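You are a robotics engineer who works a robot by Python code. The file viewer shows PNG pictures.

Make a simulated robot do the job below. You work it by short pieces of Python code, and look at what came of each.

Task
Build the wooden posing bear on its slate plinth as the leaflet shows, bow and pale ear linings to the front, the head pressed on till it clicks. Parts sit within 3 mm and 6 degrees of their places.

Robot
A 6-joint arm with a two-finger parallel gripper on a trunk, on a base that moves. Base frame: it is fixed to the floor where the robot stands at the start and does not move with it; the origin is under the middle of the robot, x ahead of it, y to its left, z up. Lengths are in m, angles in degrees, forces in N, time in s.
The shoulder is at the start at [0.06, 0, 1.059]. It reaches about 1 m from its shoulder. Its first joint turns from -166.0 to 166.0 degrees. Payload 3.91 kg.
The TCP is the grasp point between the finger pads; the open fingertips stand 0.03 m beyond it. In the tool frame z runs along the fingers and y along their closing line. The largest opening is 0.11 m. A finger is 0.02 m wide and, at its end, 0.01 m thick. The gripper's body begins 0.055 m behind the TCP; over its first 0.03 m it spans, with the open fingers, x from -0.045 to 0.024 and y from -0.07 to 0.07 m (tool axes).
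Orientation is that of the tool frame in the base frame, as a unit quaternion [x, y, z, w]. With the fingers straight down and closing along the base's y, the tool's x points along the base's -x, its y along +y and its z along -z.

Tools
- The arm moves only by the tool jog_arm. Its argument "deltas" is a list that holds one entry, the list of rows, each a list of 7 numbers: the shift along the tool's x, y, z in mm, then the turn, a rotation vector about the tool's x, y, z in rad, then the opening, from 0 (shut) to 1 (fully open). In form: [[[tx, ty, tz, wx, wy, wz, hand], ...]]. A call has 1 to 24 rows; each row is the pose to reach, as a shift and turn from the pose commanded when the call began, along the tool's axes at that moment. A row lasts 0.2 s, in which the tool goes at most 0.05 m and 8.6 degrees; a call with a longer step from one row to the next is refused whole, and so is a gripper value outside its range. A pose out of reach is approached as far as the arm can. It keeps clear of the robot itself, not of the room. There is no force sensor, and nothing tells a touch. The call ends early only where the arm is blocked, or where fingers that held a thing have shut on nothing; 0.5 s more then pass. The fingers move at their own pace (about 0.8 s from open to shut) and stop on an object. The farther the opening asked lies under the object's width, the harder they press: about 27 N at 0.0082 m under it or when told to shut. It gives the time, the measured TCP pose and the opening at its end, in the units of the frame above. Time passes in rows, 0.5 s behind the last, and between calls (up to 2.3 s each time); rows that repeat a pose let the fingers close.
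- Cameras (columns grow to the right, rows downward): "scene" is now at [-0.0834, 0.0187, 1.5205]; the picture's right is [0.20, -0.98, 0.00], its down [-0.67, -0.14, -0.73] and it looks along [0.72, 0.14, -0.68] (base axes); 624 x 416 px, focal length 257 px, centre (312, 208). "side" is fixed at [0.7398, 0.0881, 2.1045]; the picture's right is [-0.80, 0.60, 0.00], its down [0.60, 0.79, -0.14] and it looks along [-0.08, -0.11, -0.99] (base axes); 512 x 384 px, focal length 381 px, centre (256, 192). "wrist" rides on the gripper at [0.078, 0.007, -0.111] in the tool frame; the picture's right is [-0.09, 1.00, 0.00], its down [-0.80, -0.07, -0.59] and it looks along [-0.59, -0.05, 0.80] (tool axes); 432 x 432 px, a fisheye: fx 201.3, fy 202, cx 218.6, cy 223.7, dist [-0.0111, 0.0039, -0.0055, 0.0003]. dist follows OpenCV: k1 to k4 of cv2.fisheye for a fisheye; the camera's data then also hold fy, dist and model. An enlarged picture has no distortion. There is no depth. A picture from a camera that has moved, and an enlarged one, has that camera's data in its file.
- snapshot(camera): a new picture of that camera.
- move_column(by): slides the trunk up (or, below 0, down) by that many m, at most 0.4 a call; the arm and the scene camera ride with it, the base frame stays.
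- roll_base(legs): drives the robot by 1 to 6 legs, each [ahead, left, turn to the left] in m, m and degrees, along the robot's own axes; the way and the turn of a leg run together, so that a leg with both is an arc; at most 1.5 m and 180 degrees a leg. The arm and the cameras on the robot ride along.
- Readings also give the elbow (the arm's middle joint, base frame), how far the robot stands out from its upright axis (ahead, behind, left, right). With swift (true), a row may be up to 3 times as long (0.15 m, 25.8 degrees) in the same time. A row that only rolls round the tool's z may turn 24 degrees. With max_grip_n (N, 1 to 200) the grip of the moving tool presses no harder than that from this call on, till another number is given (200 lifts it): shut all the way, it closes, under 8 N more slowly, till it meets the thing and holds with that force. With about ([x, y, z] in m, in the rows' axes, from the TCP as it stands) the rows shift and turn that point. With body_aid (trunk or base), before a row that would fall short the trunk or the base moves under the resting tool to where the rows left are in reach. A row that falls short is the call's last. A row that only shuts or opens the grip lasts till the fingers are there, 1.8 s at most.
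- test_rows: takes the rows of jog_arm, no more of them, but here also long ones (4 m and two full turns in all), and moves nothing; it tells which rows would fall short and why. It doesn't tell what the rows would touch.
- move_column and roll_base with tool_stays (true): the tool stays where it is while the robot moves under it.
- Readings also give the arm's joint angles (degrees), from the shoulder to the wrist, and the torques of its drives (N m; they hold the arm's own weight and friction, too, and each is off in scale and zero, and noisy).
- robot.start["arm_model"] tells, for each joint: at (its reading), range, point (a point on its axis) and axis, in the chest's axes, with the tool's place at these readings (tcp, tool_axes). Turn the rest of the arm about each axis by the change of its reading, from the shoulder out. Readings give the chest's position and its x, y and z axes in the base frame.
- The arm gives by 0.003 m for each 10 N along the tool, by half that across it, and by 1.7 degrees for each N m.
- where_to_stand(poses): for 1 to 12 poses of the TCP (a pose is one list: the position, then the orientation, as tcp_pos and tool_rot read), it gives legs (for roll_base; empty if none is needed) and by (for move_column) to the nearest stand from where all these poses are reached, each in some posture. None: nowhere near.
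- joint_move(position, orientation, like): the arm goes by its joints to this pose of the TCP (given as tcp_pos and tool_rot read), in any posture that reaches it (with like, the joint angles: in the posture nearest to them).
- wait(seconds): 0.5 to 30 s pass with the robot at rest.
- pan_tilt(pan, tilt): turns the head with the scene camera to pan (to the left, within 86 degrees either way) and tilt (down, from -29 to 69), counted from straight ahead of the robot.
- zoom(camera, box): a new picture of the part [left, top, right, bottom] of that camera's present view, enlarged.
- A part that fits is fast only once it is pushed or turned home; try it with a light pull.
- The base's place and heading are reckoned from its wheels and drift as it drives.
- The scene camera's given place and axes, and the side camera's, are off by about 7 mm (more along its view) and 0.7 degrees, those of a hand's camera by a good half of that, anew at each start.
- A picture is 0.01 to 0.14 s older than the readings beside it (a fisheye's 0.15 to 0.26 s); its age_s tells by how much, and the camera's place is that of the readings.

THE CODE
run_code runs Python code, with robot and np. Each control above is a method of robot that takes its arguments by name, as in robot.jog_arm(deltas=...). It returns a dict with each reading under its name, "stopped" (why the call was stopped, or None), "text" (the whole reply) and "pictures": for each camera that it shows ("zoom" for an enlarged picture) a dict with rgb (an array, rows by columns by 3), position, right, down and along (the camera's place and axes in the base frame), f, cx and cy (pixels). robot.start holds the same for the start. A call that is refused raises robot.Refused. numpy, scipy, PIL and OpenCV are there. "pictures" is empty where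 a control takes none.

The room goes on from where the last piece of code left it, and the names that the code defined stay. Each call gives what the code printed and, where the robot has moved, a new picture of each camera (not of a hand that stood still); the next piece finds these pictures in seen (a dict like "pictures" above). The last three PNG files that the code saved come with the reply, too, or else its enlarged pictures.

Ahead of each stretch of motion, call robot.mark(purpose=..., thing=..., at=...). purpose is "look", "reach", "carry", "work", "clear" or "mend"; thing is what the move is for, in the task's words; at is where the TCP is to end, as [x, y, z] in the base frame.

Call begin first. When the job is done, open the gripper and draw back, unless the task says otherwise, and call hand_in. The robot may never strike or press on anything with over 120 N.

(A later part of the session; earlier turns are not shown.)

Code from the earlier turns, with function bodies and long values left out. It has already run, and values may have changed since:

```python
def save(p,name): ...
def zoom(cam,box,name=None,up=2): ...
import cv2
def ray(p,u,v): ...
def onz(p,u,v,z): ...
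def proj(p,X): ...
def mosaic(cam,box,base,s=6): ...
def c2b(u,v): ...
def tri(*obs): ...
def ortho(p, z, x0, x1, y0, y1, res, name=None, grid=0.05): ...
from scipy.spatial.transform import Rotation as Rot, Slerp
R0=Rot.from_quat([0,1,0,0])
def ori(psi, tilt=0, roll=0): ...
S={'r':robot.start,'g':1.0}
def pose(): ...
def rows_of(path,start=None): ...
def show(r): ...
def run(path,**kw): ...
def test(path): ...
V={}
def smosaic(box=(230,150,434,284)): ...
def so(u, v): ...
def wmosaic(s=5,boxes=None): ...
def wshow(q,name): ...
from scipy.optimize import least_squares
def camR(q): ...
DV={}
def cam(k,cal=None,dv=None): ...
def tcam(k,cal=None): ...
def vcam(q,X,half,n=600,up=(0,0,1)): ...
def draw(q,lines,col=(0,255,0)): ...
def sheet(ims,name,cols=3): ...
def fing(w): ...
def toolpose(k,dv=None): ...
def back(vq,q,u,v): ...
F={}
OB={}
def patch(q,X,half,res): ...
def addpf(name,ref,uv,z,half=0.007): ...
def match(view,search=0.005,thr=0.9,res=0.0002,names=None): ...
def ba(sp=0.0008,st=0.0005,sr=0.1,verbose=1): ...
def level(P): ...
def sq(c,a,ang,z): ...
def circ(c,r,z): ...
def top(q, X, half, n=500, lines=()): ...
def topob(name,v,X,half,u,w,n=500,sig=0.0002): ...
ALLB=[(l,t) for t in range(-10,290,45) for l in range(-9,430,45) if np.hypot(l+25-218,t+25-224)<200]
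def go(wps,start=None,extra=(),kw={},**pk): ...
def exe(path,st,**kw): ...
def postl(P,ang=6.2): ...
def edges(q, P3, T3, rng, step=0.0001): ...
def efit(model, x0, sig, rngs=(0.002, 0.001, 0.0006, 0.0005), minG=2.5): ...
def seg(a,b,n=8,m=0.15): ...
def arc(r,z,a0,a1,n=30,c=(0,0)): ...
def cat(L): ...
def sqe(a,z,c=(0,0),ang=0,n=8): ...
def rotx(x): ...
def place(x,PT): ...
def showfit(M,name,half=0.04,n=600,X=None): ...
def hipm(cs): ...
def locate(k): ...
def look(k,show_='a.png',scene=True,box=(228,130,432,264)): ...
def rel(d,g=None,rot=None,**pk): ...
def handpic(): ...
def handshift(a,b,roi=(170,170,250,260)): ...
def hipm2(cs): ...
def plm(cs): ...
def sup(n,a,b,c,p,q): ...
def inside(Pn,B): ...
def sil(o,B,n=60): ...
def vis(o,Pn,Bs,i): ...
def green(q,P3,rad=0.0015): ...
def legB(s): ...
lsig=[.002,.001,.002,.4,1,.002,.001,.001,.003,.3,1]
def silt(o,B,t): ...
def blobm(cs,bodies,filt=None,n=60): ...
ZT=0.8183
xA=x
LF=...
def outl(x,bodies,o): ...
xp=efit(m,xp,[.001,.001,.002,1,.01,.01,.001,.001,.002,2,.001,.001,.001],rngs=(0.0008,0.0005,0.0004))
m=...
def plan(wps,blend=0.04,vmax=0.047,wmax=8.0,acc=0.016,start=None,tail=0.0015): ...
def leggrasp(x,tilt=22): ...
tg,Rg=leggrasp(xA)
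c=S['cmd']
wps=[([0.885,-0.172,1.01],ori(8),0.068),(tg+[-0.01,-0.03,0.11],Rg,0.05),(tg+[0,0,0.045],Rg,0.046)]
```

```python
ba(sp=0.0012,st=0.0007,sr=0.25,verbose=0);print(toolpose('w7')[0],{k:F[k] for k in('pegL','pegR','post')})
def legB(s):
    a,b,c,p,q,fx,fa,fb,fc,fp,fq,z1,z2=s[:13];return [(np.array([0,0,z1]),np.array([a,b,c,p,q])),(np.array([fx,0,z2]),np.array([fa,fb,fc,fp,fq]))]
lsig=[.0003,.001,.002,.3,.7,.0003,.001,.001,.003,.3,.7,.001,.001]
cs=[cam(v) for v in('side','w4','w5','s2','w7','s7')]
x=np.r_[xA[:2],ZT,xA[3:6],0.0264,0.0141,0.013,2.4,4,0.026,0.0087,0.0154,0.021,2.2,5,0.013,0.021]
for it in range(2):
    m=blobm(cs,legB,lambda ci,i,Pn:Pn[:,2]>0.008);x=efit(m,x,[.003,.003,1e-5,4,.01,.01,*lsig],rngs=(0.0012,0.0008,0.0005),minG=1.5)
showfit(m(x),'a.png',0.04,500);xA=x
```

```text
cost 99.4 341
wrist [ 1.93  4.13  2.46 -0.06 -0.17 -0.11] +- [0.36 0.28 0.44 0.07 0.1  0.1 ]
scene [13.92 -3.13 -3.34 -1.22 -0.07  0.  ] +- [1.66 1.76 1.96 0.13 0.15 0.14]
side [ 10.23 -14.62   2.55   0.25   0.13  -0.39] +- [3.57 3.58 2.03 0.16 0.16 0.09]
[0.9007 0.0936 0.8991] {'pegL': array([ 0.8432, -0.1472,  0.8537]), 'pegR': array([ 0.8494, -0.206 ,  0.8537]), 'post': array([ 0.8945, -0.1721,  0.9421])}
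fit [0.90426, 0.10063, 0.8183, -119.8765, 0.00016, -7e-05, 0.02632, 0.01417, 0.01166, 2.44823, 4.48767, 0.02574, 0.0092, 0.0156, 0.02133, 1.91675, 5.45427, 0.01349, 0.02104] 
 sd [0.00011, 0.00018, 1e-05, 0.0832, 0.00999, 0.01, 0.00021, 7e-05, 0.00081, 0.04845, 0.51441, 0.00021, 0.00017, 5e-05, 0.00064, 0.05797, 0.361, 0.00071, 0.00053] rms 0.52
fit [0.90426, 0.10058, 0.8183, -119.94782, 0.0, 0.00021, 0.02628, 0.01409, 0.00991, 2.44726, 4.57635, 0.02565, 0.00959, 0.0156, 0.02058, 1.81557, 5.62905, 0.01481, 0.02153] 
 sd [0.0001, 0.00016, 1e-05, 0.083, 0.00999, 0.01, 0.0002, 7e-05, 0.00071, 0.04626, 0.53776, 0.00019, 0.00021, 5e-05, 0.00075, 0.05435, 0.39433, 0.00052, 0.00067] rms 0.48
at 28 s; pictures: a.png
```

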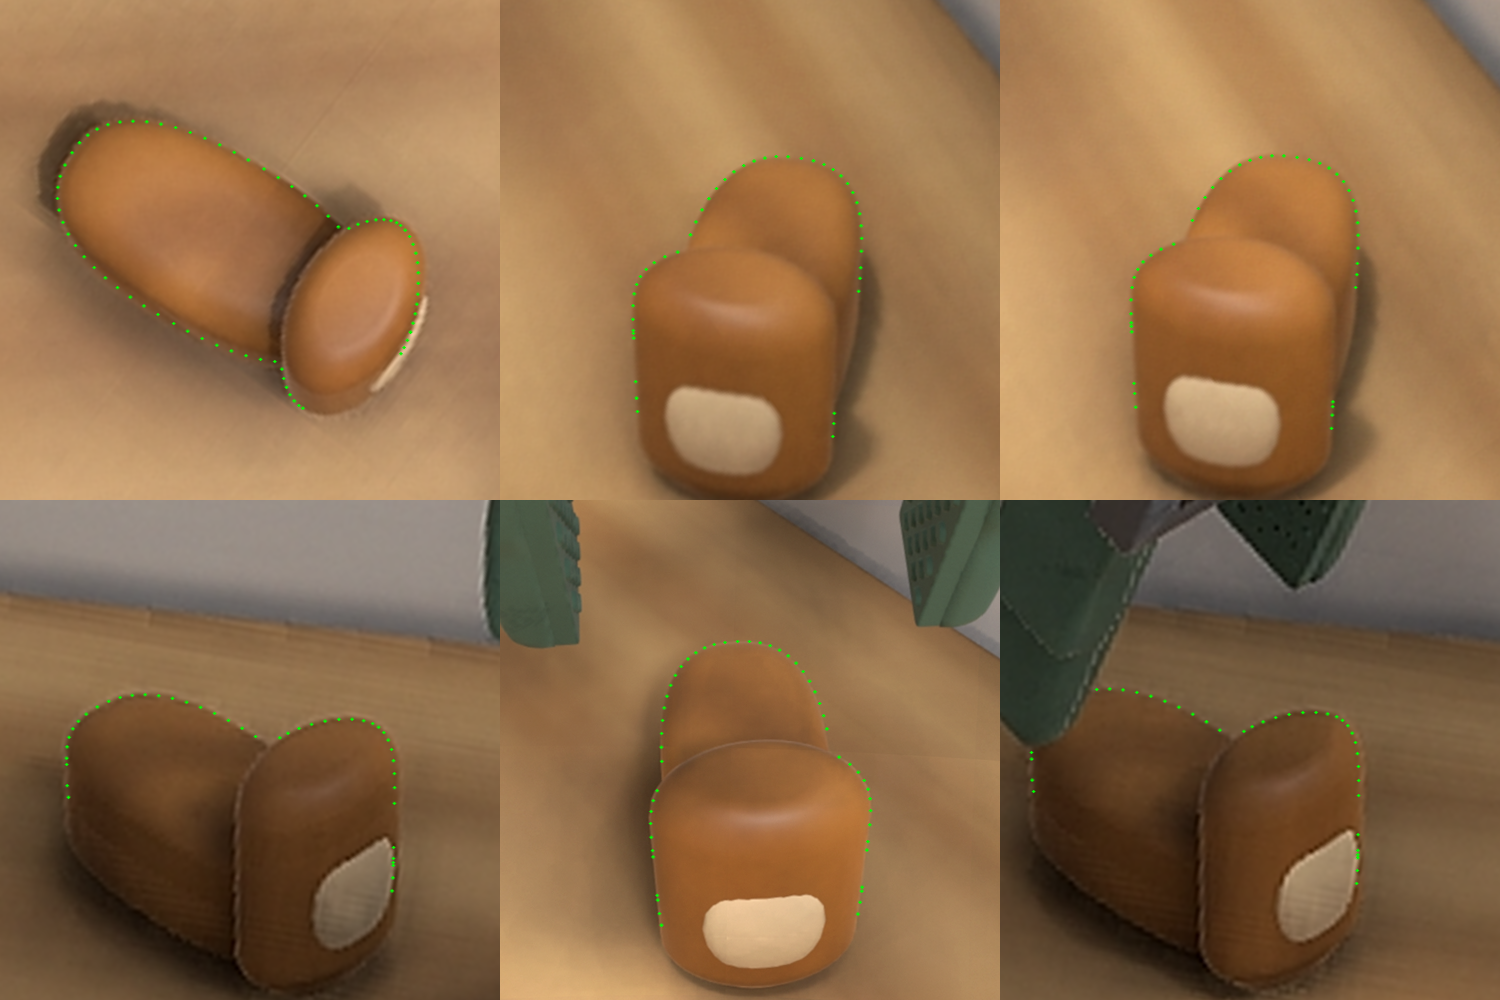

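```python
def vis(o,Pn,Bs,i):
    m=np.ones(len(Pn),bool);d=o-Pn;d/=np.linalg.norm(d,axis=1,keepdims=True)
    G=Pn[:,None]+d[:,None]*np.linspace(-0.004,0.06,65)[None,:,None]
    for j,B in enumerate(Bs):
        if j!=i:m&=inside(G,B).min(1)>1.06
    return m
def sole(s):
    xs,zc,b,c,p,k=s;t=np.linspace(0,2*np.pi,40,endpoint=False)+0.05
    f=lambda t:(lambda r:np.c_[xs-k*(b*r*np.cos(t))**2,b*r*np.cos(t),zc+c*r*np.sin(t)])((np.abs(np.cos(t))**p+np.abs(np.sin(t))**p)**(-1/p))
    T=f(t+1e-3)-f(t);return f(t),T/np.linalg.norm(T,axis=1,keepdims=True)
def legm(cs):
    b=blobm(cs,legB,lambda ci,i,Pn:(Pn[:,2]>0.008)&(Pn[:,0]<0.032))
    def m(x):
        out=[]
        for q,P3,T3 in b(x):
            o=rotx(x).inv().apply(q['position']-x[:3])
            if o[0]/np.linalg.norm(o)>0.35:P3,T3=cat([(P3,T3),place(x,sole(x[19:25]))])
            out.append((q,P3,T3))
        return out
    return m
x=np.r_[xA[:19],0.0358,0.0175,0.0092,0.009,3.5,10]
for it in range(2):
    m=legm(cs);x=efit(m,x,[.003,.003,1e-5,4,.01,.01,*lsig,.001,.002,.001,.001,1,10],rngs=(0.0015,0.0008,0.0005),minG=1.5)
showfit(m(x),'c.png',0.04,400);xA=x
tg,Rg=leggrasp(xA)
def pegpos(s):return xp[:3]+rotx(xp).apply([-xp[6],s*xp[7],0])
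def legtarget(s,tilt=22):
    ang=xp[3]+180-s*31.7;Rg=ori(ang-180,tilt);G=pegpos(s)+Rot.from_euler('z',ang,degrees=True).apply([-0.002,0,0.0158]);return G-Rg.apply([0,0,0.021]),Rg
m=plm([(cam('w4'),'pflrbo'),(cam('w5'),'pflrbo'),(cam('w6'),'pflr'),(cam('w2'),'pro'),(cam('side'),'prbo'),(cam('s2'),'bo')])
xp=efit(m,xp,[.001,.001,.002,1,.01,.01,.001,.001,.002,2,.001,.001,.001],rngs=(0.0008,0.0005,0.0004))
print(pegpos(1),pegpos(-1))
tt,Rr=legtarget(-1)
r=go([(tg,Rg,0.04)],start=pose(),extra=[0],tail=0)
if 0.024<r['width']<0.032:
    robot.mark(purpose='carry',thing='first leg of the bear',at=list(tt))
    r=go([(tg+[-0.02,-0.015,0.085],Rg),([0.805,-0.13,0.94],ori(44,22)),(tt+[-0.004,-0.003,0.055],Rr),(tt+[0,0,0.017],Rr)],blend=[0.04,0.04,0.02])
    look('w8');p=zoom('scene',[275,165,379,234],'b.png')
```

```text
fit [0.90427, 0.10056, 0.8183, -119.96731, 0.00034, 0.00053, 0.0263, 0.01419, 0.01169, 2.39889, 5.38272, 0.02571, 0.00951, 0.0156, 0.02158, 1.80018, 5.73926, 0.01286, 0.02064, 0.03575, 0.01896, 0.0087, 0.00891, 2.88979, 20.50553] 
 sd [0.0001, 0.00016, 1e-05, 0.06387, 0.00998, 0.01, 0.0002, 7e-05, 0.00055, 0.04373, 0.54363, 0.00019, 0.00014, 4e-05, 0.00056, 0.03667, 0.32447, 0.00032, 0.00053, 0.00022, 0.00013, 5e-05, 6e-05, 0.10181, 1.6309] rms 0.49
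fit [0.90419, 0.1005, 0.8183, -119.89363, 0.00022, 0.00086, 0.02635, 0.01412, 0.01121, 2.4549, 5.55761, 0.0256, 0.00952, 0.01559, 0.02123, 1.7943, 5.54647, 0.01313, 0.02111, 0.03569, 0.01899, 0.00872, 0.0089, 2.867, 20.99628] 
 sd [0.0001, 0.00017, 1e-05, 0.06626, 0.00998, 0.01, 0.00021, 8e-05, 0.00093, 0.05104, 0.5984, 0.0002, 0.00014, 4e-05, 0.00077, 0.03734, 0.33866, 0.00081, 0.00079, 0.00023, 0.00013, 5e-05, 6e-05, 0.10104, 1.63144] rms 0.45
fit [0.8936, -0.17137, 0.84128, 6.13487, 0.00776, 0.0036, 0.04738, 0.02951, 0.01253, 31.92698, 0.07437, 0.03828, 0.11038] 
 sd [7e-05, 2e-05, 0.00011, 0.01914, 0.00978, 0.0099, 7e-05, 3e-05, 0.00014, 0.67129, 4e-05, 8e-05, 8e-05] rms 0.34
[ 0.8433 -0.1471  0.8413] [ 0.8496 -0.2058  0.8413]
t 30.4 tcp [0.9017, 0.0954, 0.8549] psi 59.89 roll -0.41 tilt 21.71 w 0.0269 stopped None 
  J [26.7, 66.1, 0.0, 51.5, 21.9, 50.3, -64.6] T [0.06, -21.41, 0.31, -10.28, -0.42, -0.16, 0.0] chest [0.1524, -0.0305, 1.0594]
t 33.3 tcp [0.8447, -0.2105, 0.8956] psi 37.60 roll -0.44 tilt 22.02 w 0.0269 stopped None 
  J [52.9, 59.8, 0.0, 57.4, 22.9, 51.9, -68.7] T [-0.64, -20.57, 0.3, -11.03, -0.4, -0.19, 0.09] chest [0.1522, -0.0306, 1.0596]
w8 13 p1c3 0.97 (1.4,-0.4); p1c4 0.94 (0.9,0.8); p1nose 0.96 (0.9,0.0); p1eL 0.96 (0.9,-0.1); p1eR 0.98 (1.0,-0.1); p2c3 0.95 (0.7,0.2); p2c4 0.94 (-0.1,0.0); p3c3 0.92 (-0.1,-0.7); lab1 0.98 (2.8,-1.1); nut 0.99 (2.5,-0.6); lab4 1.00 (2.9,-1.1); lab5 1.00 (2.9,-0.9); pegL 0.92 (1.4,0.2)
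w8 13 cost 13.3 tool [ 0.8438 -0.2104  0.8952] [37.58 -0.4  21.96] reading-tool [ 0.9 -0.1  0.4]
s8 0 
s8 0 cost 0.0
at 33 s; pictures: scene, wrist, side, c.png, a.png, b.png
```

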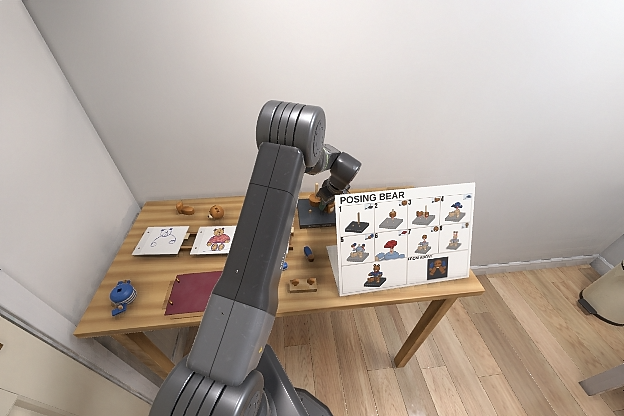

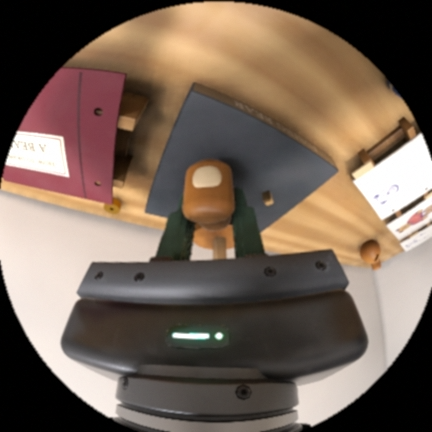

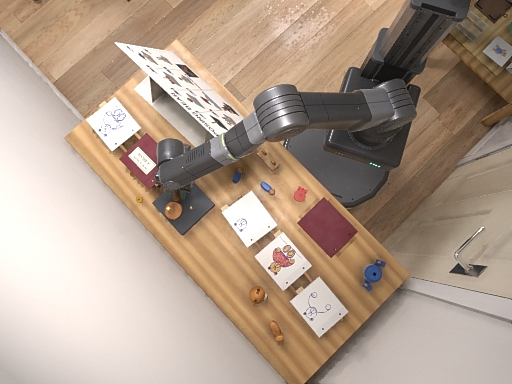

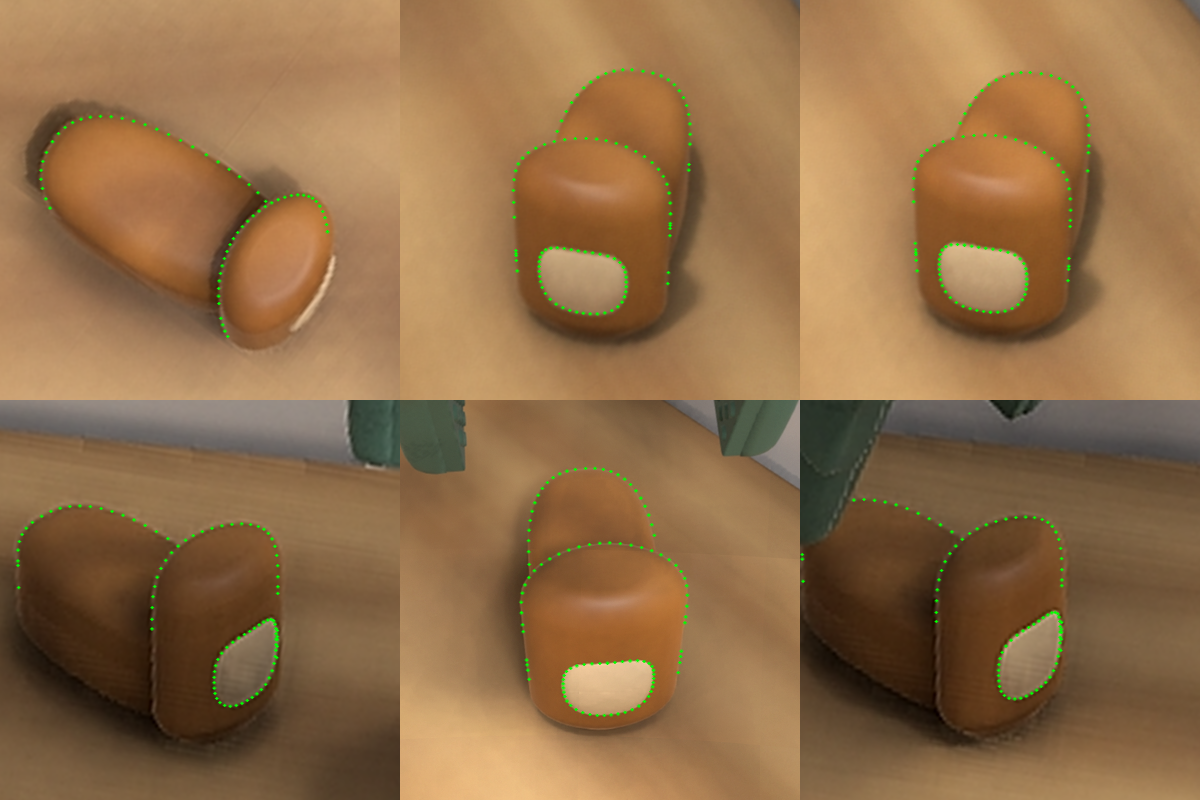

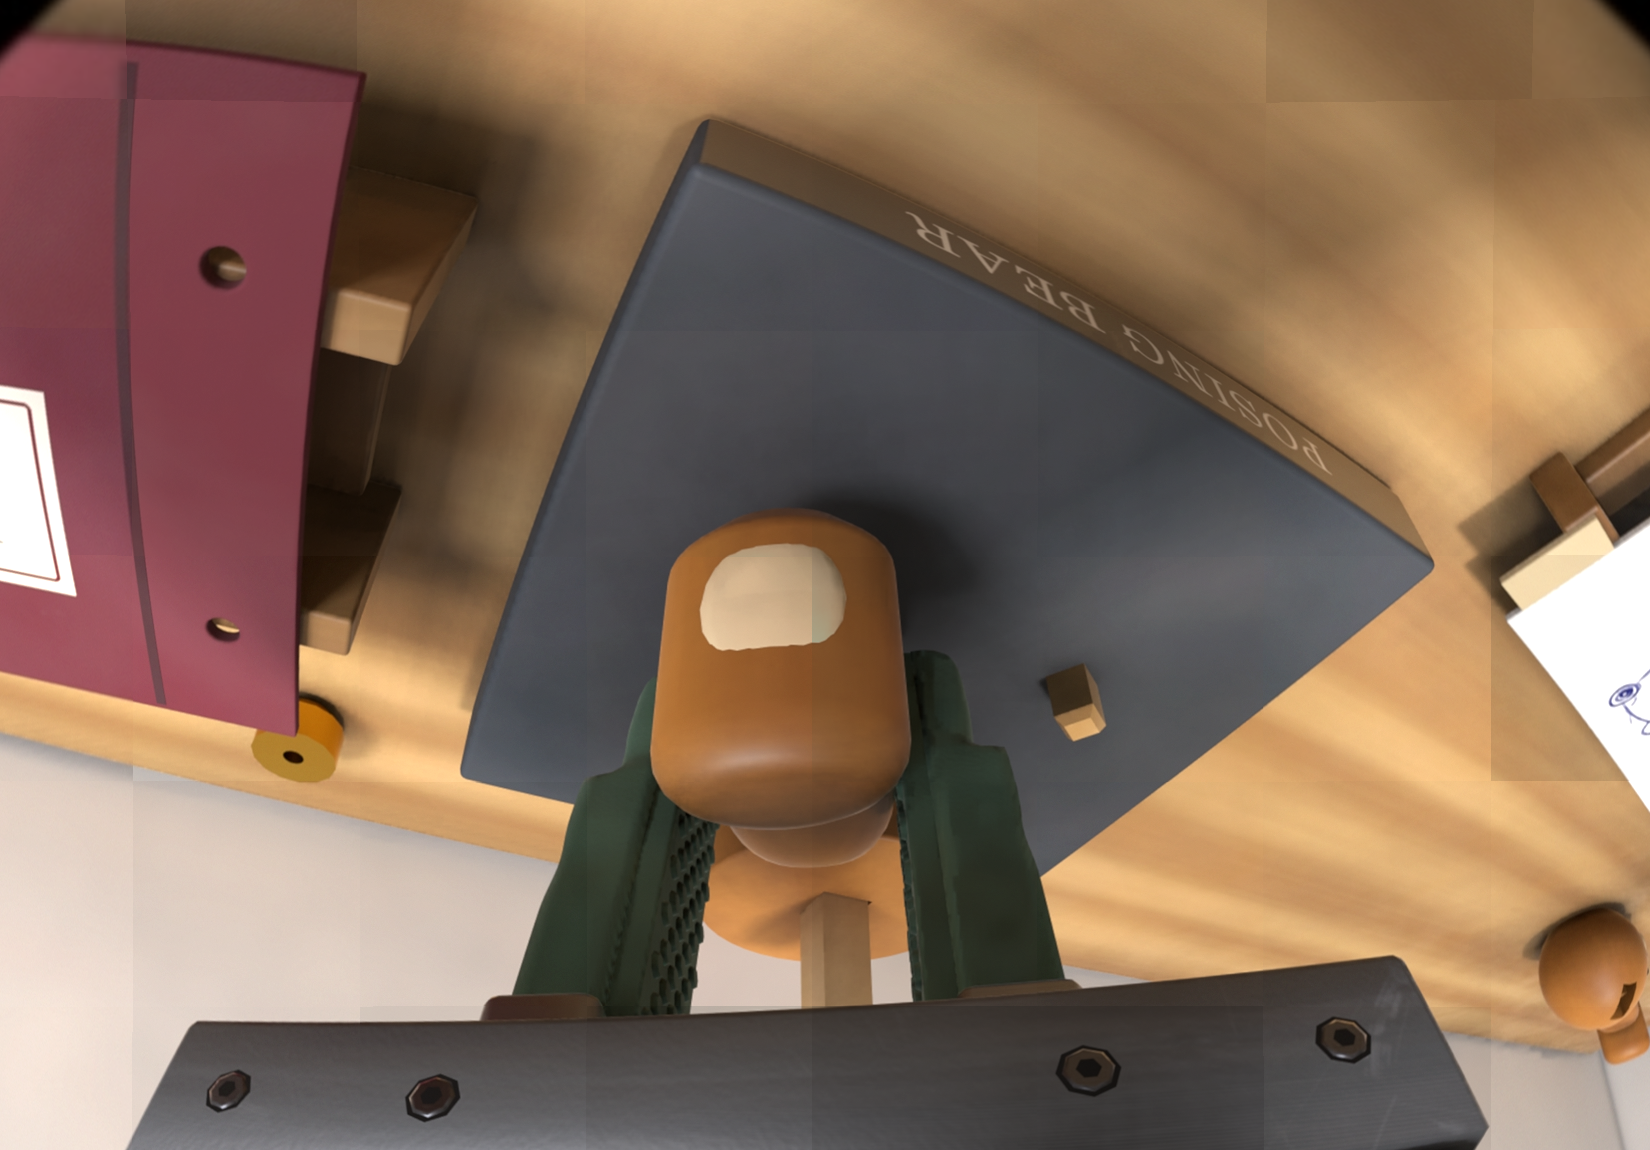

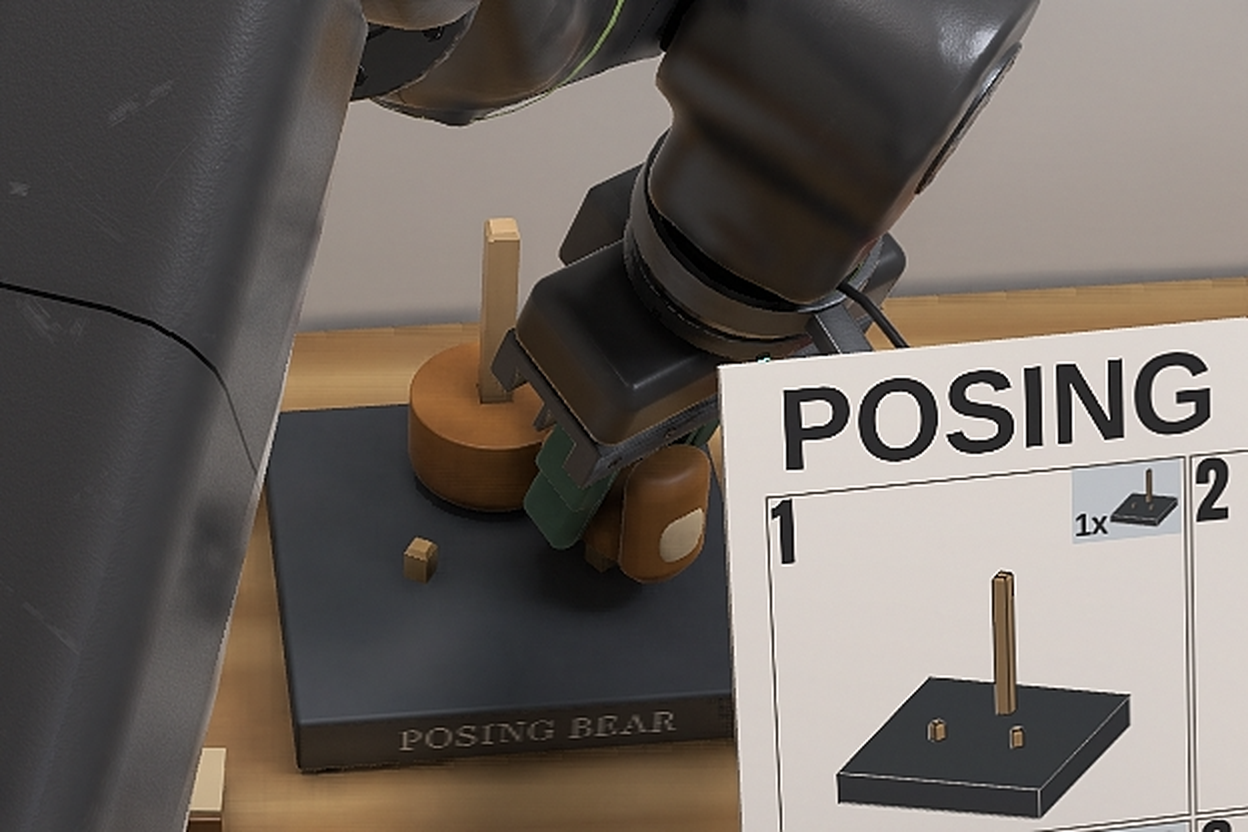

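```python
SF={}
def addsf(name,ref,X=None,uv=None,z=None,h=16):
    q=cam(ref)
    if X is None:X=onz(q,*uv,z)
    uv=np.round(proj(q,X)[0]).astype(int);X=onz(q,*uv,X[2]);SF[name]=(X,q['rgb'][uv[1]-h:uv[1]+h,uv[0]-h:uv[0]+h].copy())
addsf('tP','s2',xp[:3]+rotx(xp).apply([-xp[12],0.035,-0.01]));addsf('tR','s2',xp[:3]+rotx(xp).apply([-xp[12],-0.035,-0.01]));addsf('tC','s2',xp[:3]+rotx(xp).apply([-xp[12],xp[10],-0.01]));addsf('tB','s2',xp[:3]+rotx(xp).apply([xp[11],xp[10],0]),h=10);addsf('tB2','s2',xp[:3]+rotx(xp).apply([xp[11],-xp[10],0]),h=8)
addsf('lP','s2',uv=(820,243),z=1.05);addsf('l5','s2',uv=(806,478),z=0.955);addsf('lb','s2',uv=(1010,700),z=0.86)
def pose_fit(k,ob):
    def res(d):
        c=cam(k,None,d);r=[d/np.r_[[0.0012]*3,[np.radians(0.25 if V[k]['cam']=='wrist' else 0.08)]*3]]
        for X,uv,s in ob:
            e=(proj(c,X)[0]-uv)/s;r.append(e/(1+(np.linalg.norm(e)/1.5)**2)**0.35)
        if V[k]['cam']=='wrist':r.append((toolpose(k,d)[0]-V[k]['tcp'])/0.0007)
        return np.concatenate(r)
    s=least_squares(res,np.zeros(6),x_scale=1e-3);DV[k]=s.x;return s.cost
def locate(k):
    q=V[k];ob=[(F[f],*OB[(f,a)]) for f,a in OB if a==k]
    if q['cam']=='scene':
        for n,(X,T) in SF.items():
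            h=len(T)//2;u=np.round(proj(cam(k),X)[0]).astype(int);I=q['rgb'][max(0,u[1]-h-6):u[1]+h+6,max(0,u[0]-h-6):u[0]+h+6]
            if I.shape[:2]!=(2*h+12,2*h+12):continue
            bl=lambda m:cv2.GaussianBlur(m.astype(np.float32),(0,0),1)
            M=cv2.matchTemplate(bl(I),bl(T),cv2.TM_CCOEFF_NORMED);i,j=np.unravel_index(M.argmax(),M.shape)
            if M[i,j]<0.93 or min(i,j)<1 or max(i,j)>11:continue
            pk=lambda a,b,c:0.5*(a-c)/(a-2*b+c)
            ob.append((X,u+[j-6+pk(*M[i,j-1:j+2]),i-6+pk(*M[i-1:i+2,j])],0.3))
    cost=pose_fit(k,ob)
    if q['cam']=='wrist':
        t,Rt=toolpose(k);e=(Rt*R0.inv()).as_euler('ZXY',degrees=True);print(k,len(ob),'cost %.1f'%cost,'tool',t,np.round(e*[1,1,-1],2),'reading-tool',np.round((q['tcp']-t)*1000,1))
    else:print(k,len(ob),'cost %.1f'%cost)
locate('w8');locate('s8')
fix=lambda n:[1e-6]*n
m=plm([(cam('w8'),'l')]);Pe=cat([seg([-xp[12],xp[10],-.0005],[0,xp[10],-.0005],20,.05),seg([xp[11],-xp[10],-.0005],[xp[11],-0.05,-.0005],8),sqe(0.0055,xp[8],(-xp[6],xp[7]),-32,5)])
x=efit(lambda x:[(cam('w8'),*place(x,Pe))],xp[:6],[.002,.002,1e-5,.2,1e-3,1e-3],rngs=(0.0008,0.0005));print('plinth shift',x-xp[:6])
t,Rt=toolpose('w8')
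x=np.r_[pegpos(-1)+[0,0,0.017],xp[3]+211.7,0,0,xA[6:]]
for it in range(2):
    m=legm([cam('w8'),cam('s8')]);x=efit(m,x,[.003,.003,.002,3,1,2,*fix(19)],rngs=(0.002,0.001,0.0005))
showfit(m(x),'a.png',0.04,700);xl=x
print('offset',(x[:3]-pegpos(-1))*1000,x[3]-xp[3]-211.7,'in tool',Rt.inv().apply(x[:3]+rotx(x).apply([-0.002,0,0.0158])-t))
```

```text
w8 13 cost 7.2 tool [ 0.8435 -0.2103  0.8953] [37.53 -0.45 22.02] reading-tool [ 1.2 -0.2  0.3]
s8 4 cost 0.3
fit [0.89346, -0.17147, 0.84128, 6.11266, 0.00776, 0.0036] 
 sd [7e-05, 0.0001, 1e-05, 0.07808, 0.001, 0.001] rms 0.23
plinth shift [-0.0001 -0.0001  0.     -0.0222  0.      0.    ]
fit [0.84855, -0.20664, 0.86163, 217.28095, -0.02917, 0.57692, 0.02635, 0.01412, 0.01121, 2.4549, 5.55761, 0.0256, 0.00952, 0.01559, 0.02123, 1.7943, 5.54647, 0.01313, 0.02111, 0.03569, 0.01899, 0.00872, 0.0089, 2.867, 20.99628] 
 sd [0.00015, 0.00013, 0.0001, 0.19044, 0.36343, 0.1111, 0.0, 0.0, 0.0, 0.0, 0.0, 0.0, 0.0, 0.0, 0.0, 0.0, 0.0, 0.0, 0.0, 0.0, 0.0, 0.0, 0.0, 0.0, 0.0] rms 0.58
fit [0.8485, -0.20672, 0.8617, 217.2063, -0.02309, 0.56961, 0.02635, 0.01412, 0.01121, 2.4549, 5.55761, 0.0256, 0.00952, 0.01559, 0.02123, 1.7943, 5.54647, 0.01313, 0.02111, 0.03569, 0.01899, 0.00872, 0.0089, 2.867, 20.99628] 
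 sd [0.00015, 0.00015, 0.00011, 0.20349, 0.53268, 0.11258, 0.0, 0.0, 0.0, 0.0, 0.0, 0.0, 0.0, 0.0, 0.0, 0.0, 0.0, 0.0, 0.0, 0.0, 0.0, 0.0, 0.0, 0.0, 0.0] rms 0.58
offset [-1.1462 -0.9363 20.4208] -0.628565723055118 in tool [-0.0007 -0.0001  0.0194]
at 33 s; pictures: a.png
```

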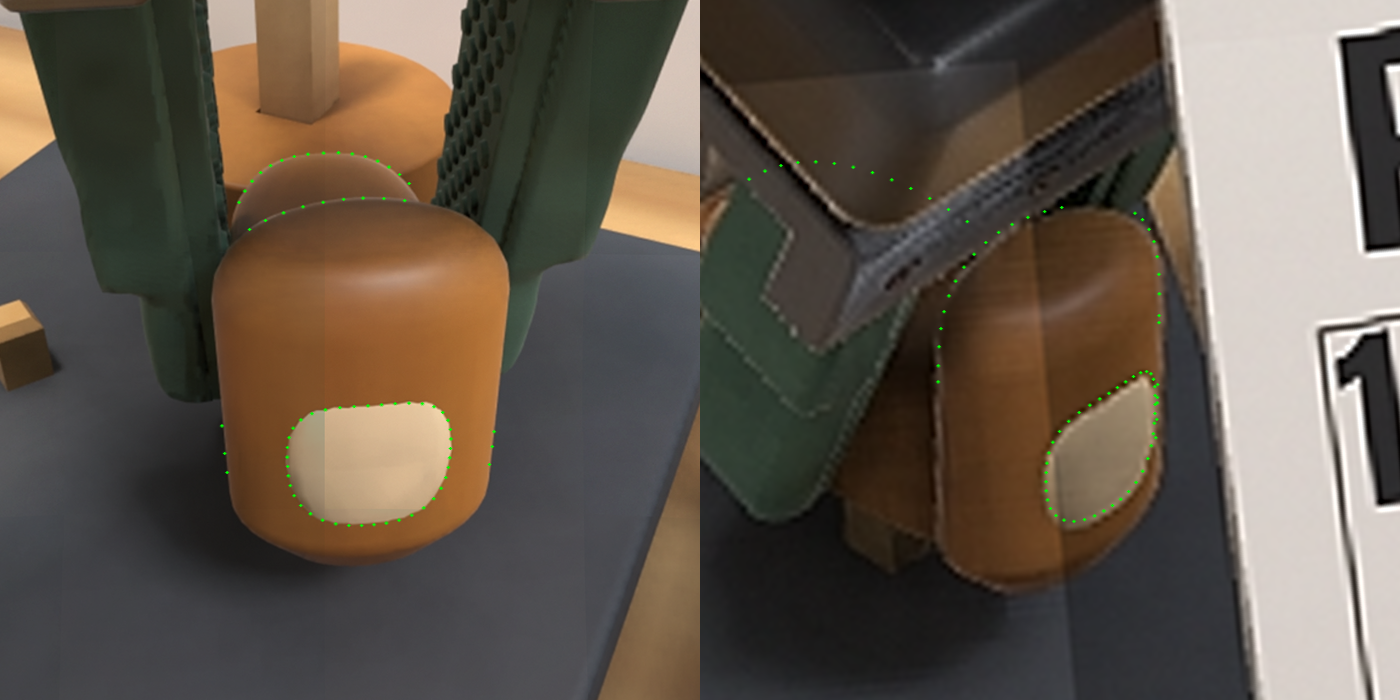

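```python
def corr(k,x,tgt,yaw,lev=1.0):
    # tool pose that brings the part (pose x, seen in view k) to tgt with this yaw, level
    t,Rt=toolpose(k);dR=Rot.from_euler('ZXY',[yaw,x[4]*(1-lev),x[5]*(1-lev)],degrees=True)*rotx(x).inv()
    return np.array(tgt)+dR.apply(t-x[:3]),dR*Rt
ts,Rs=corr('w8',xl,pegpos(-1)+[-0.0001,-0.0001,0],xp[3]+211.8);print(ts)
a=zoom('wrist',[160,140,260,240])
r=go([(ts+[0,0,0.0155],Rs),(ts+[0,0,0.0065],Rs)],start=toolpose('w8'),vmax=0.003,acc=0.004,blend=0.001)
sh=handshift(a,zoom('wrist',[160,140,260,240]),(120,100,280,240));print(sh,r['tcp_pos'][2]-ts[2])
if r['tcp_pos'][2]-ts[2]<0.0085 and abs(sh[1])<4:
    r=rel([0,0,-0.008],vmax=0.004,acc=0.004);print(handshift(a,zoom('wrist',[160,140,260,240]),(120,100,280,240)),r['tcp_pos'][2]-ts[2])
p=zoom('scene',[275,165,379,234],'b.png')
```

```text
[ 0.8449 -0.2093  0.8749]
t 34.7 tcp [0.8444, -0.2098, 0.8832] psi 38.23 roll -0.22 tilt 21.40 w 0.0269 stopped None 
  J [52.7, 61.2, 0.0, 56.8, 22.6, 51.9, -69.2] T [-3.87, -19.53, 0.41, -8.66, 0.06, 0.29, 0.06] chest [0.152, -0.0309, 1.0596]
(0, 0, 1.0) 0.008295979806416054
t 35.5 tcp [0.8456, -0.2096, 0.8772] psi 38.31 roll -0.38 tilt 21.46 w 0.0269 stopped None 
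  J [52.6, 61.6, 0.0, 56.9, 22.7, 51.0, -69.4] T [-2.84, -15.81, 0.17, -6.23, 0.07, 0.47, -0.04] chest [0.1518, -0.0308, 1.0592]
(0, 0, 0.99) 0.0022959798064160486
at 36 s; pictures: scene, wrist, side, b.png
```

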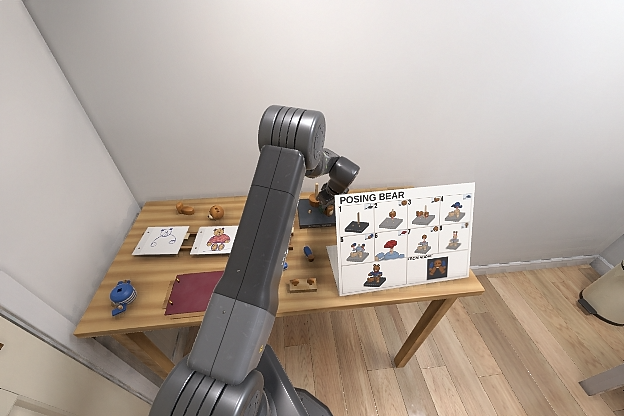

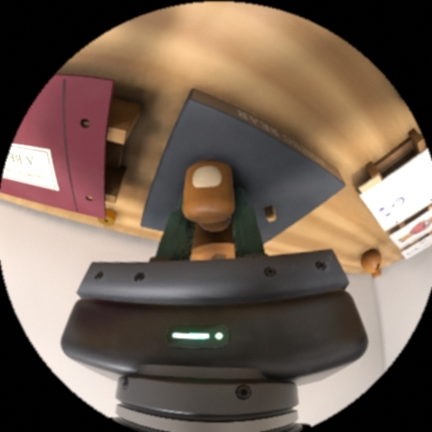

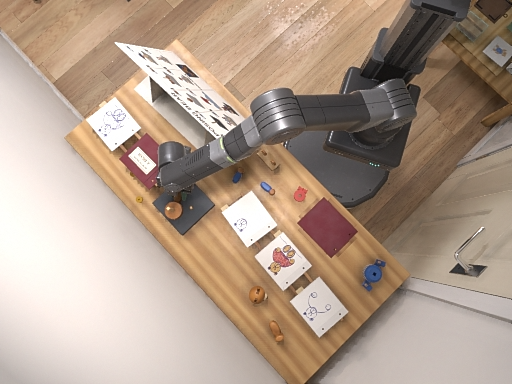

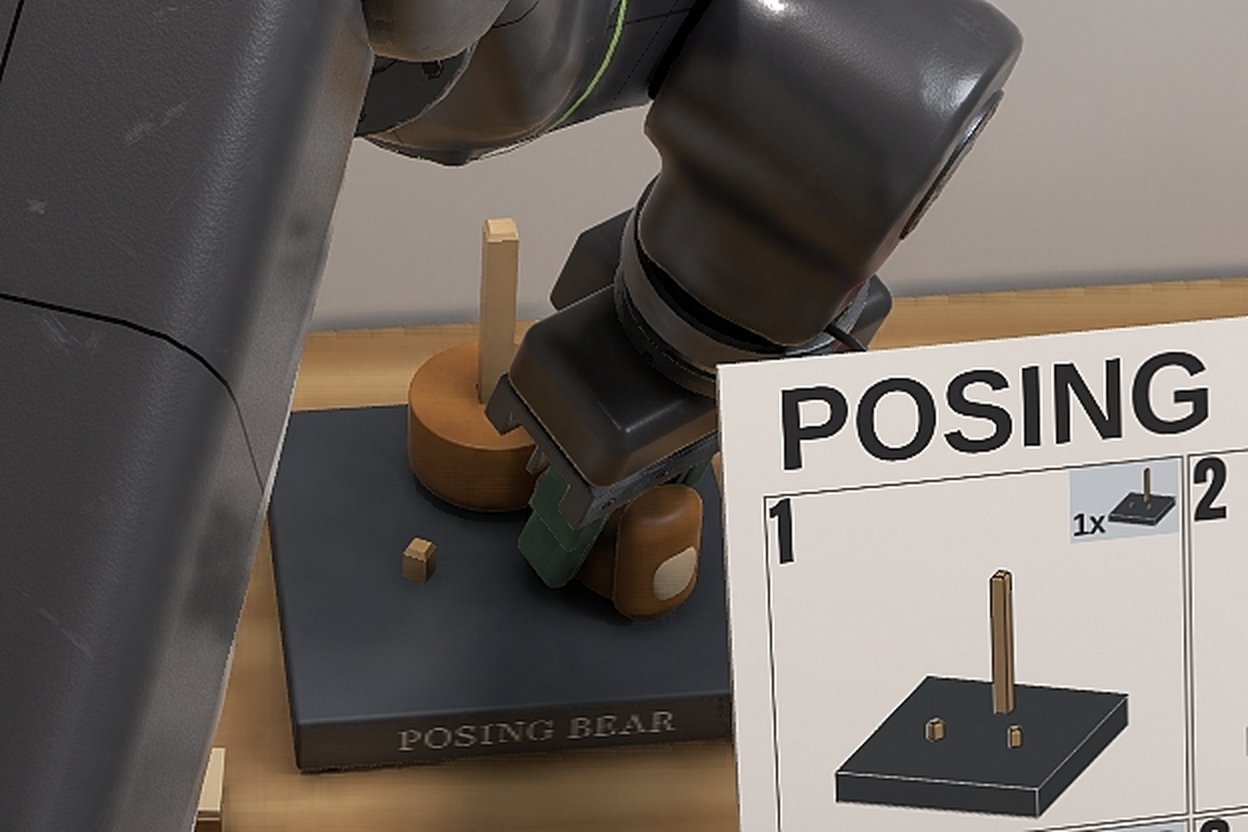

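```python
look('w9',None,box=(166,160,370,294))
x=np.r_[pegpos(-1)+[0,0,0.002],xp[3]+211.7,0,0,xA[6:]]
m=legm([cam('w9'),cam('s9')]);x=efit(m,x,[.003,.003,.002,3,1,2,*fix(19)],rngs=(0.002,0.001,0.0005));print('offset',(x[:3]-pegpos(-1))*1000)
# table height from the plinth's lower front edge
xx=efit(lambda x:[(cam(v),*place(xp,seg([-xp[12],0.06,x[0]-xp[2]],[-xp[12],-0.06,x[0]-xp[2]],30))) for v in('w8','w9')],[0.8185],[0.003],rngs=(0.0008,0.0005))
def efit(model,x0,sig,rngs=(0.002,0.001,0.0006,0.0005),minG=2.5):
    x0=np.array(x0,float);x=x0.copy();sig=np.array(sig,float);fr=sig>2e-6
    def full(y): z=x0.copy();z[fr]=y;return z
    for rg in rngs:
        E=[edges(q,P3,T3,rg) for q,P3,T3 in model(x)]
        def res(y):
            r=[np.where(g>minG,((proj(q,P3)-e)*n).sum(1)/k/max(0.0002,0.7/k),0) for (q,P3,T3),(e,n,g,k) in zip(model(full(y)),E)]
            r=np.concatenate(r);return np.r_[r/(1+r**2)**0.3,(y-x0[fr])/sig[fr]]
        s=least_squares(res,x[fr],x_scale=sig[fr]);x=full(s.x)
    sd=np.sqrt(np.diag(np.linalg.inv(s.jac.T@s.jac)))
    print('fit',np.round(x[fr],4).tolist(),'sd',np.round(sd[:6],4).tolist(),'rms',round(float(np.sqrt(np.mean(s.fun**2))),2));return x
x=np.r_[0.862,0.33,ZT,79,0,0,xA[6:]]
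for it in range(2):
    m=legm([cam('side'),cam('s9')]);x=efit(m,x,[.003,.003,1e-6,4,1e-6,1e-6,*fix(19)],rngs=(0.002,0.001,0.0005))
showfit(m(x),'a.png',0.04,500);xB=x
tg,Rg=leggrasp(xB,15);print(tg,tg+Rg.apply([0.11,0,-0.14]),tg+Rg.apply([0.045,0,-0.25]))
c=S['cmd']
wps=[(c[0]+[-0.012,-0.01,0.06],c[1],0.042),([0.80,-0.12,0.98],ori(20,19),0.046),([0.83,0.25,1.0],ori(-85,15)),(tg+[0,0,0.10],Rg),(tg+[0,0,0.045],Rg)]
test(plan(wps,start=c))
```

```text
w9 12 p1c3 0.97 (0.6,0.6); p1c4 0.94 (0.1,3.4); p1nose 0.96 (-0.0,1.6); p1eL 0.95 (0.0,1.8); p1eR 0.97 (0.1,1.5); p2c3 0.96 (-0.1,3.4); p2c4 0.91 (-0.7,4.9); lab1 0.91 (3.0,-1.9); nut 0.98 (3.4,-0.9); lab4 1.00 (2.8,-1.9); lab5 1.00 (3.2,-1.7); pegL 0.90 (1.4,0.9)
w9 12 cost 6.3 tool [ 0.8448 -0.2089  0.8768] [38.22 -0.49 21.45] reading-tool [ 0.8 -0.7  0.4]
s9 9 p2c2 0.98 (-0.1,0.3); p2c4 0.95 (-0.1,0.6); p2face 0.98 (-0.0,0.5); p2feet 0.98 (0.1,0.5); p2hR 1.00 (0.1,0.5); p3hR 0.98 (-0.1,0.3); p3c1 0.99 (-0.1,0.4); p3c3 0.99 (0.5,0.5); bk2 0.96 (1.0,0.1)
s9 13 cost 3.3
fit [0.84899, -0.20567, 0.84352, 218.11002, -0.23996, -0.07954, 0.02635, 0.01412, 0.01121, 2.4549, 5.55761, 0.0256, 0.00952, 0.01559, 0.02123, 1.7943, 5.54647, 0.01313, 0.02111, 0.03569, 0.01899, 0.00872, 0.0089, 2.867, 20.99628] 
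 sd [0.00015, 0.00014, 0.0001, 0.17313, 0.47849, 0.10382, 0.0, 0.0, 0.0, 0.0, 0.0, 0.0, 0.0, 0.0, 0.0, 0.0, 0.0, 0.0, 0.0, 0.0, 0.0, 0.0, 0.0, 0.0, 0.0] rms 0.51
offset [-0.6589  0.1143  2.2441]
fit [0.8187] 
 sd [8e-05] rms 0.32
fit [0.8628, 0.3321, 79.8163] sd [0.0001, 0.0001, 0.2276] rms 0.54
fit [0.8627, 0.3322, 79.6815] sd [0.0001, 0.0001, 0.2293] rms 0.51
[0.8634 0.3356 0.8544] [0.8889 0.4758 0.9611] [0.8827 0.442  1.0842]
24 rows; every row is in reach
at 36 s; pictures: scene, wrist, side, a.png
```

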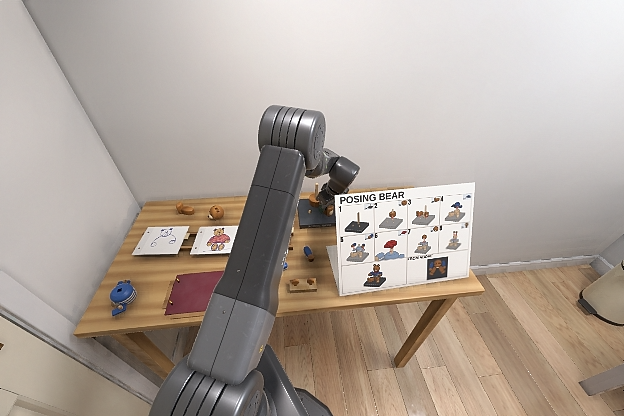

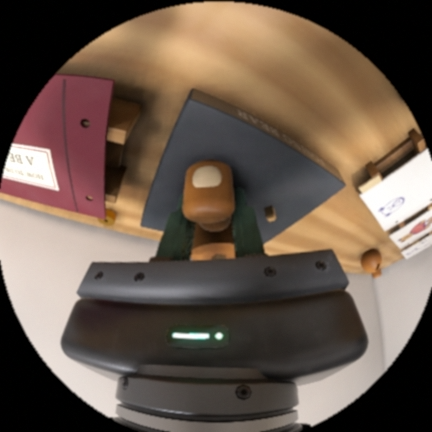

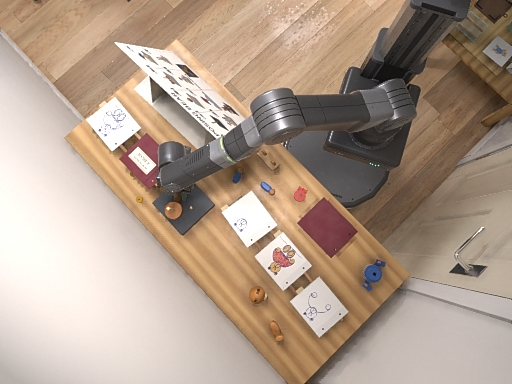

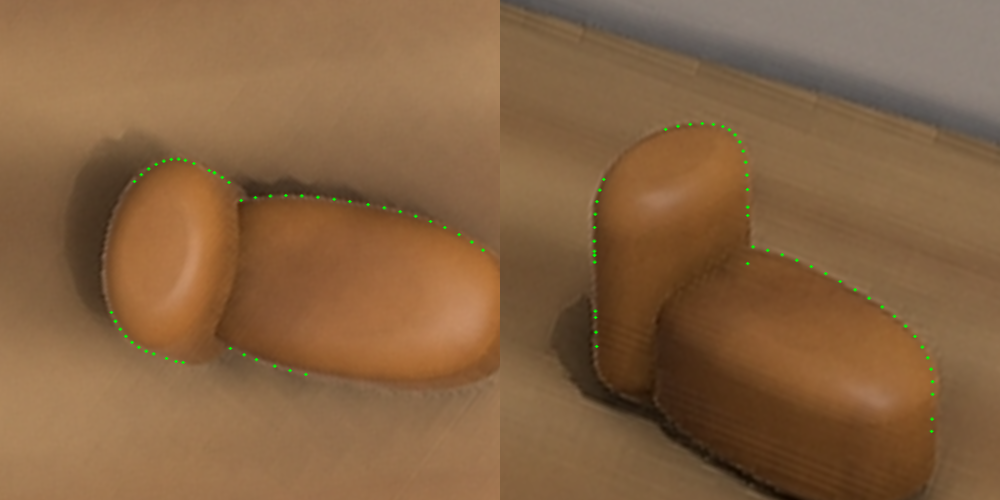

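```python
ZT=0.8187
tg,Rg=leggrasp(xB,10);c=S['cmd']
robot.mark(purpose='clear',thing='first leg of the bear',at=list(c[0]+[-0.012,-0.01,0.06]))
r=exe([(c[0]+[0,0,0.002],c[1],0.04/0.11),(c[0]+[0,0,0.003],c[1],0.04/0.11)],c)
robot.mark(purpose='reach',thing='second leg of the bear',at=list(tg))
wps=[(c[0]+[-0.006,-0.005,0.07],c[1],0.04),([0.79,-0.12,0.97],ori(20,19),0.046),([0.825,0.26,0.97],ori(-92,10)),(tg+[0,0,0.09],Rg),(tg+[0,0,0.045],Rg)]
r=go(wps,blend=[0.03,0.05,0.04,0.025])
look('w10');V['t10']=dict(zoom('side',[145,170,230,234]),cam='side')
x=np.r_[pegpos(-1)+[0,0,0.0],xp[3]+211.7,0,0,xA[6:]]
m=legm([cam('t10'),cam('s10')]);x=efit(m,x,[.003,.003,.002,3,1,2,*fix(19)],rngs=(0.002,0.001,0.0005));print('offset',(x[:3]-pegpos(-1))*1000);M1=m(x)
m=legm([cam('side'),cam('s9'),cam('w10')]);x=efit(m,xB,[.003,.003,1e-6,4,1e-6,1e-6,*fix(19)],rngs=(0.002,0.001,0.0005));showfit(M1+m(x)[2:],'a.png',0.05,500);xB=x
```

```text
t 36.4 tcp [0.8472, -0.2066, 0.8768] psi 38.32 roll -0.35 tilt 21.36 w 0.04 stopped None 
  J [52.5, 61.7, 0.0, 56.9, 22.7, 51.1, -69.2] T [0.29, -20.36, 0.23, -10.41, -0.36, -0.09, -0.05] chest [0.1515, -0.0295, 1.0581]
t 42.4 tcp [0.8629, 0.3362, 0.902] psi -100.04 roll -0.18 tilt 10.04 w 0.0459 stopped None 
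  J [0.7, 77.2, 0.0, 21.8, -7.1, 88.0, 134.4] T [-0.02, -24.09, 0.32, -11.74, -0.81, 0.02, -0.07] chest [0.1526, -0.029, 1.0594]
w10 9 p2c2 0.95 (-1.9,-3.9); p3face 0.98 (-2.8,-3.5); p3hR 0.99 (-2.8,-3.9); p3hL 0.91 (-3.2,-3.5); p3c1 0.99 (-3.8,-4.6); p3c3 0.91 (-2.9,-4.1); p3c4 0.98 (-2.4,-2.8); bk2 0.98 (0.9,-2.6); bk3 0.93 (4.0,-0.9)
w10 9 cost 21.6 tool [0.8629 0.3377 0.9021] [-100.13   -0.24    9.83] reading-tool [-0.  -1.5 -0.1]
s10 10 p1c1 0.93 (0.0,0.2); p1c2 0.94 (-0.0,0.6); p1c3 0.99 (0.3,0.1); p1c4 0.95 (0.1,0.6); p1nose 0.98 (0.1,0.3); p1eL 0.99 (0.1,0.4); p1eR 0.99 (0.1,0.3); p2c 0.99 (0.2,0.4); p2c3 0.99 (0.4,0.4); pegL 0.90 (0.1,0.2)
s10 17 cost 2.7
fit [0.8496, -0.2053, 0.843, 218.5776, -1.0201, 0.2864] sd [0.0002, 0.0002, 0.0002, 0.2513, 0.5059, 0.2271] rms 0.5
offset [-0.0217  0.4776  1.6811]
fit [0.8625, 0.3311, 79.9702] sd [0.0, 0.0, 0.101] rms 0.6
at 42 s; pictures: scene, wrist, side, a.png
```

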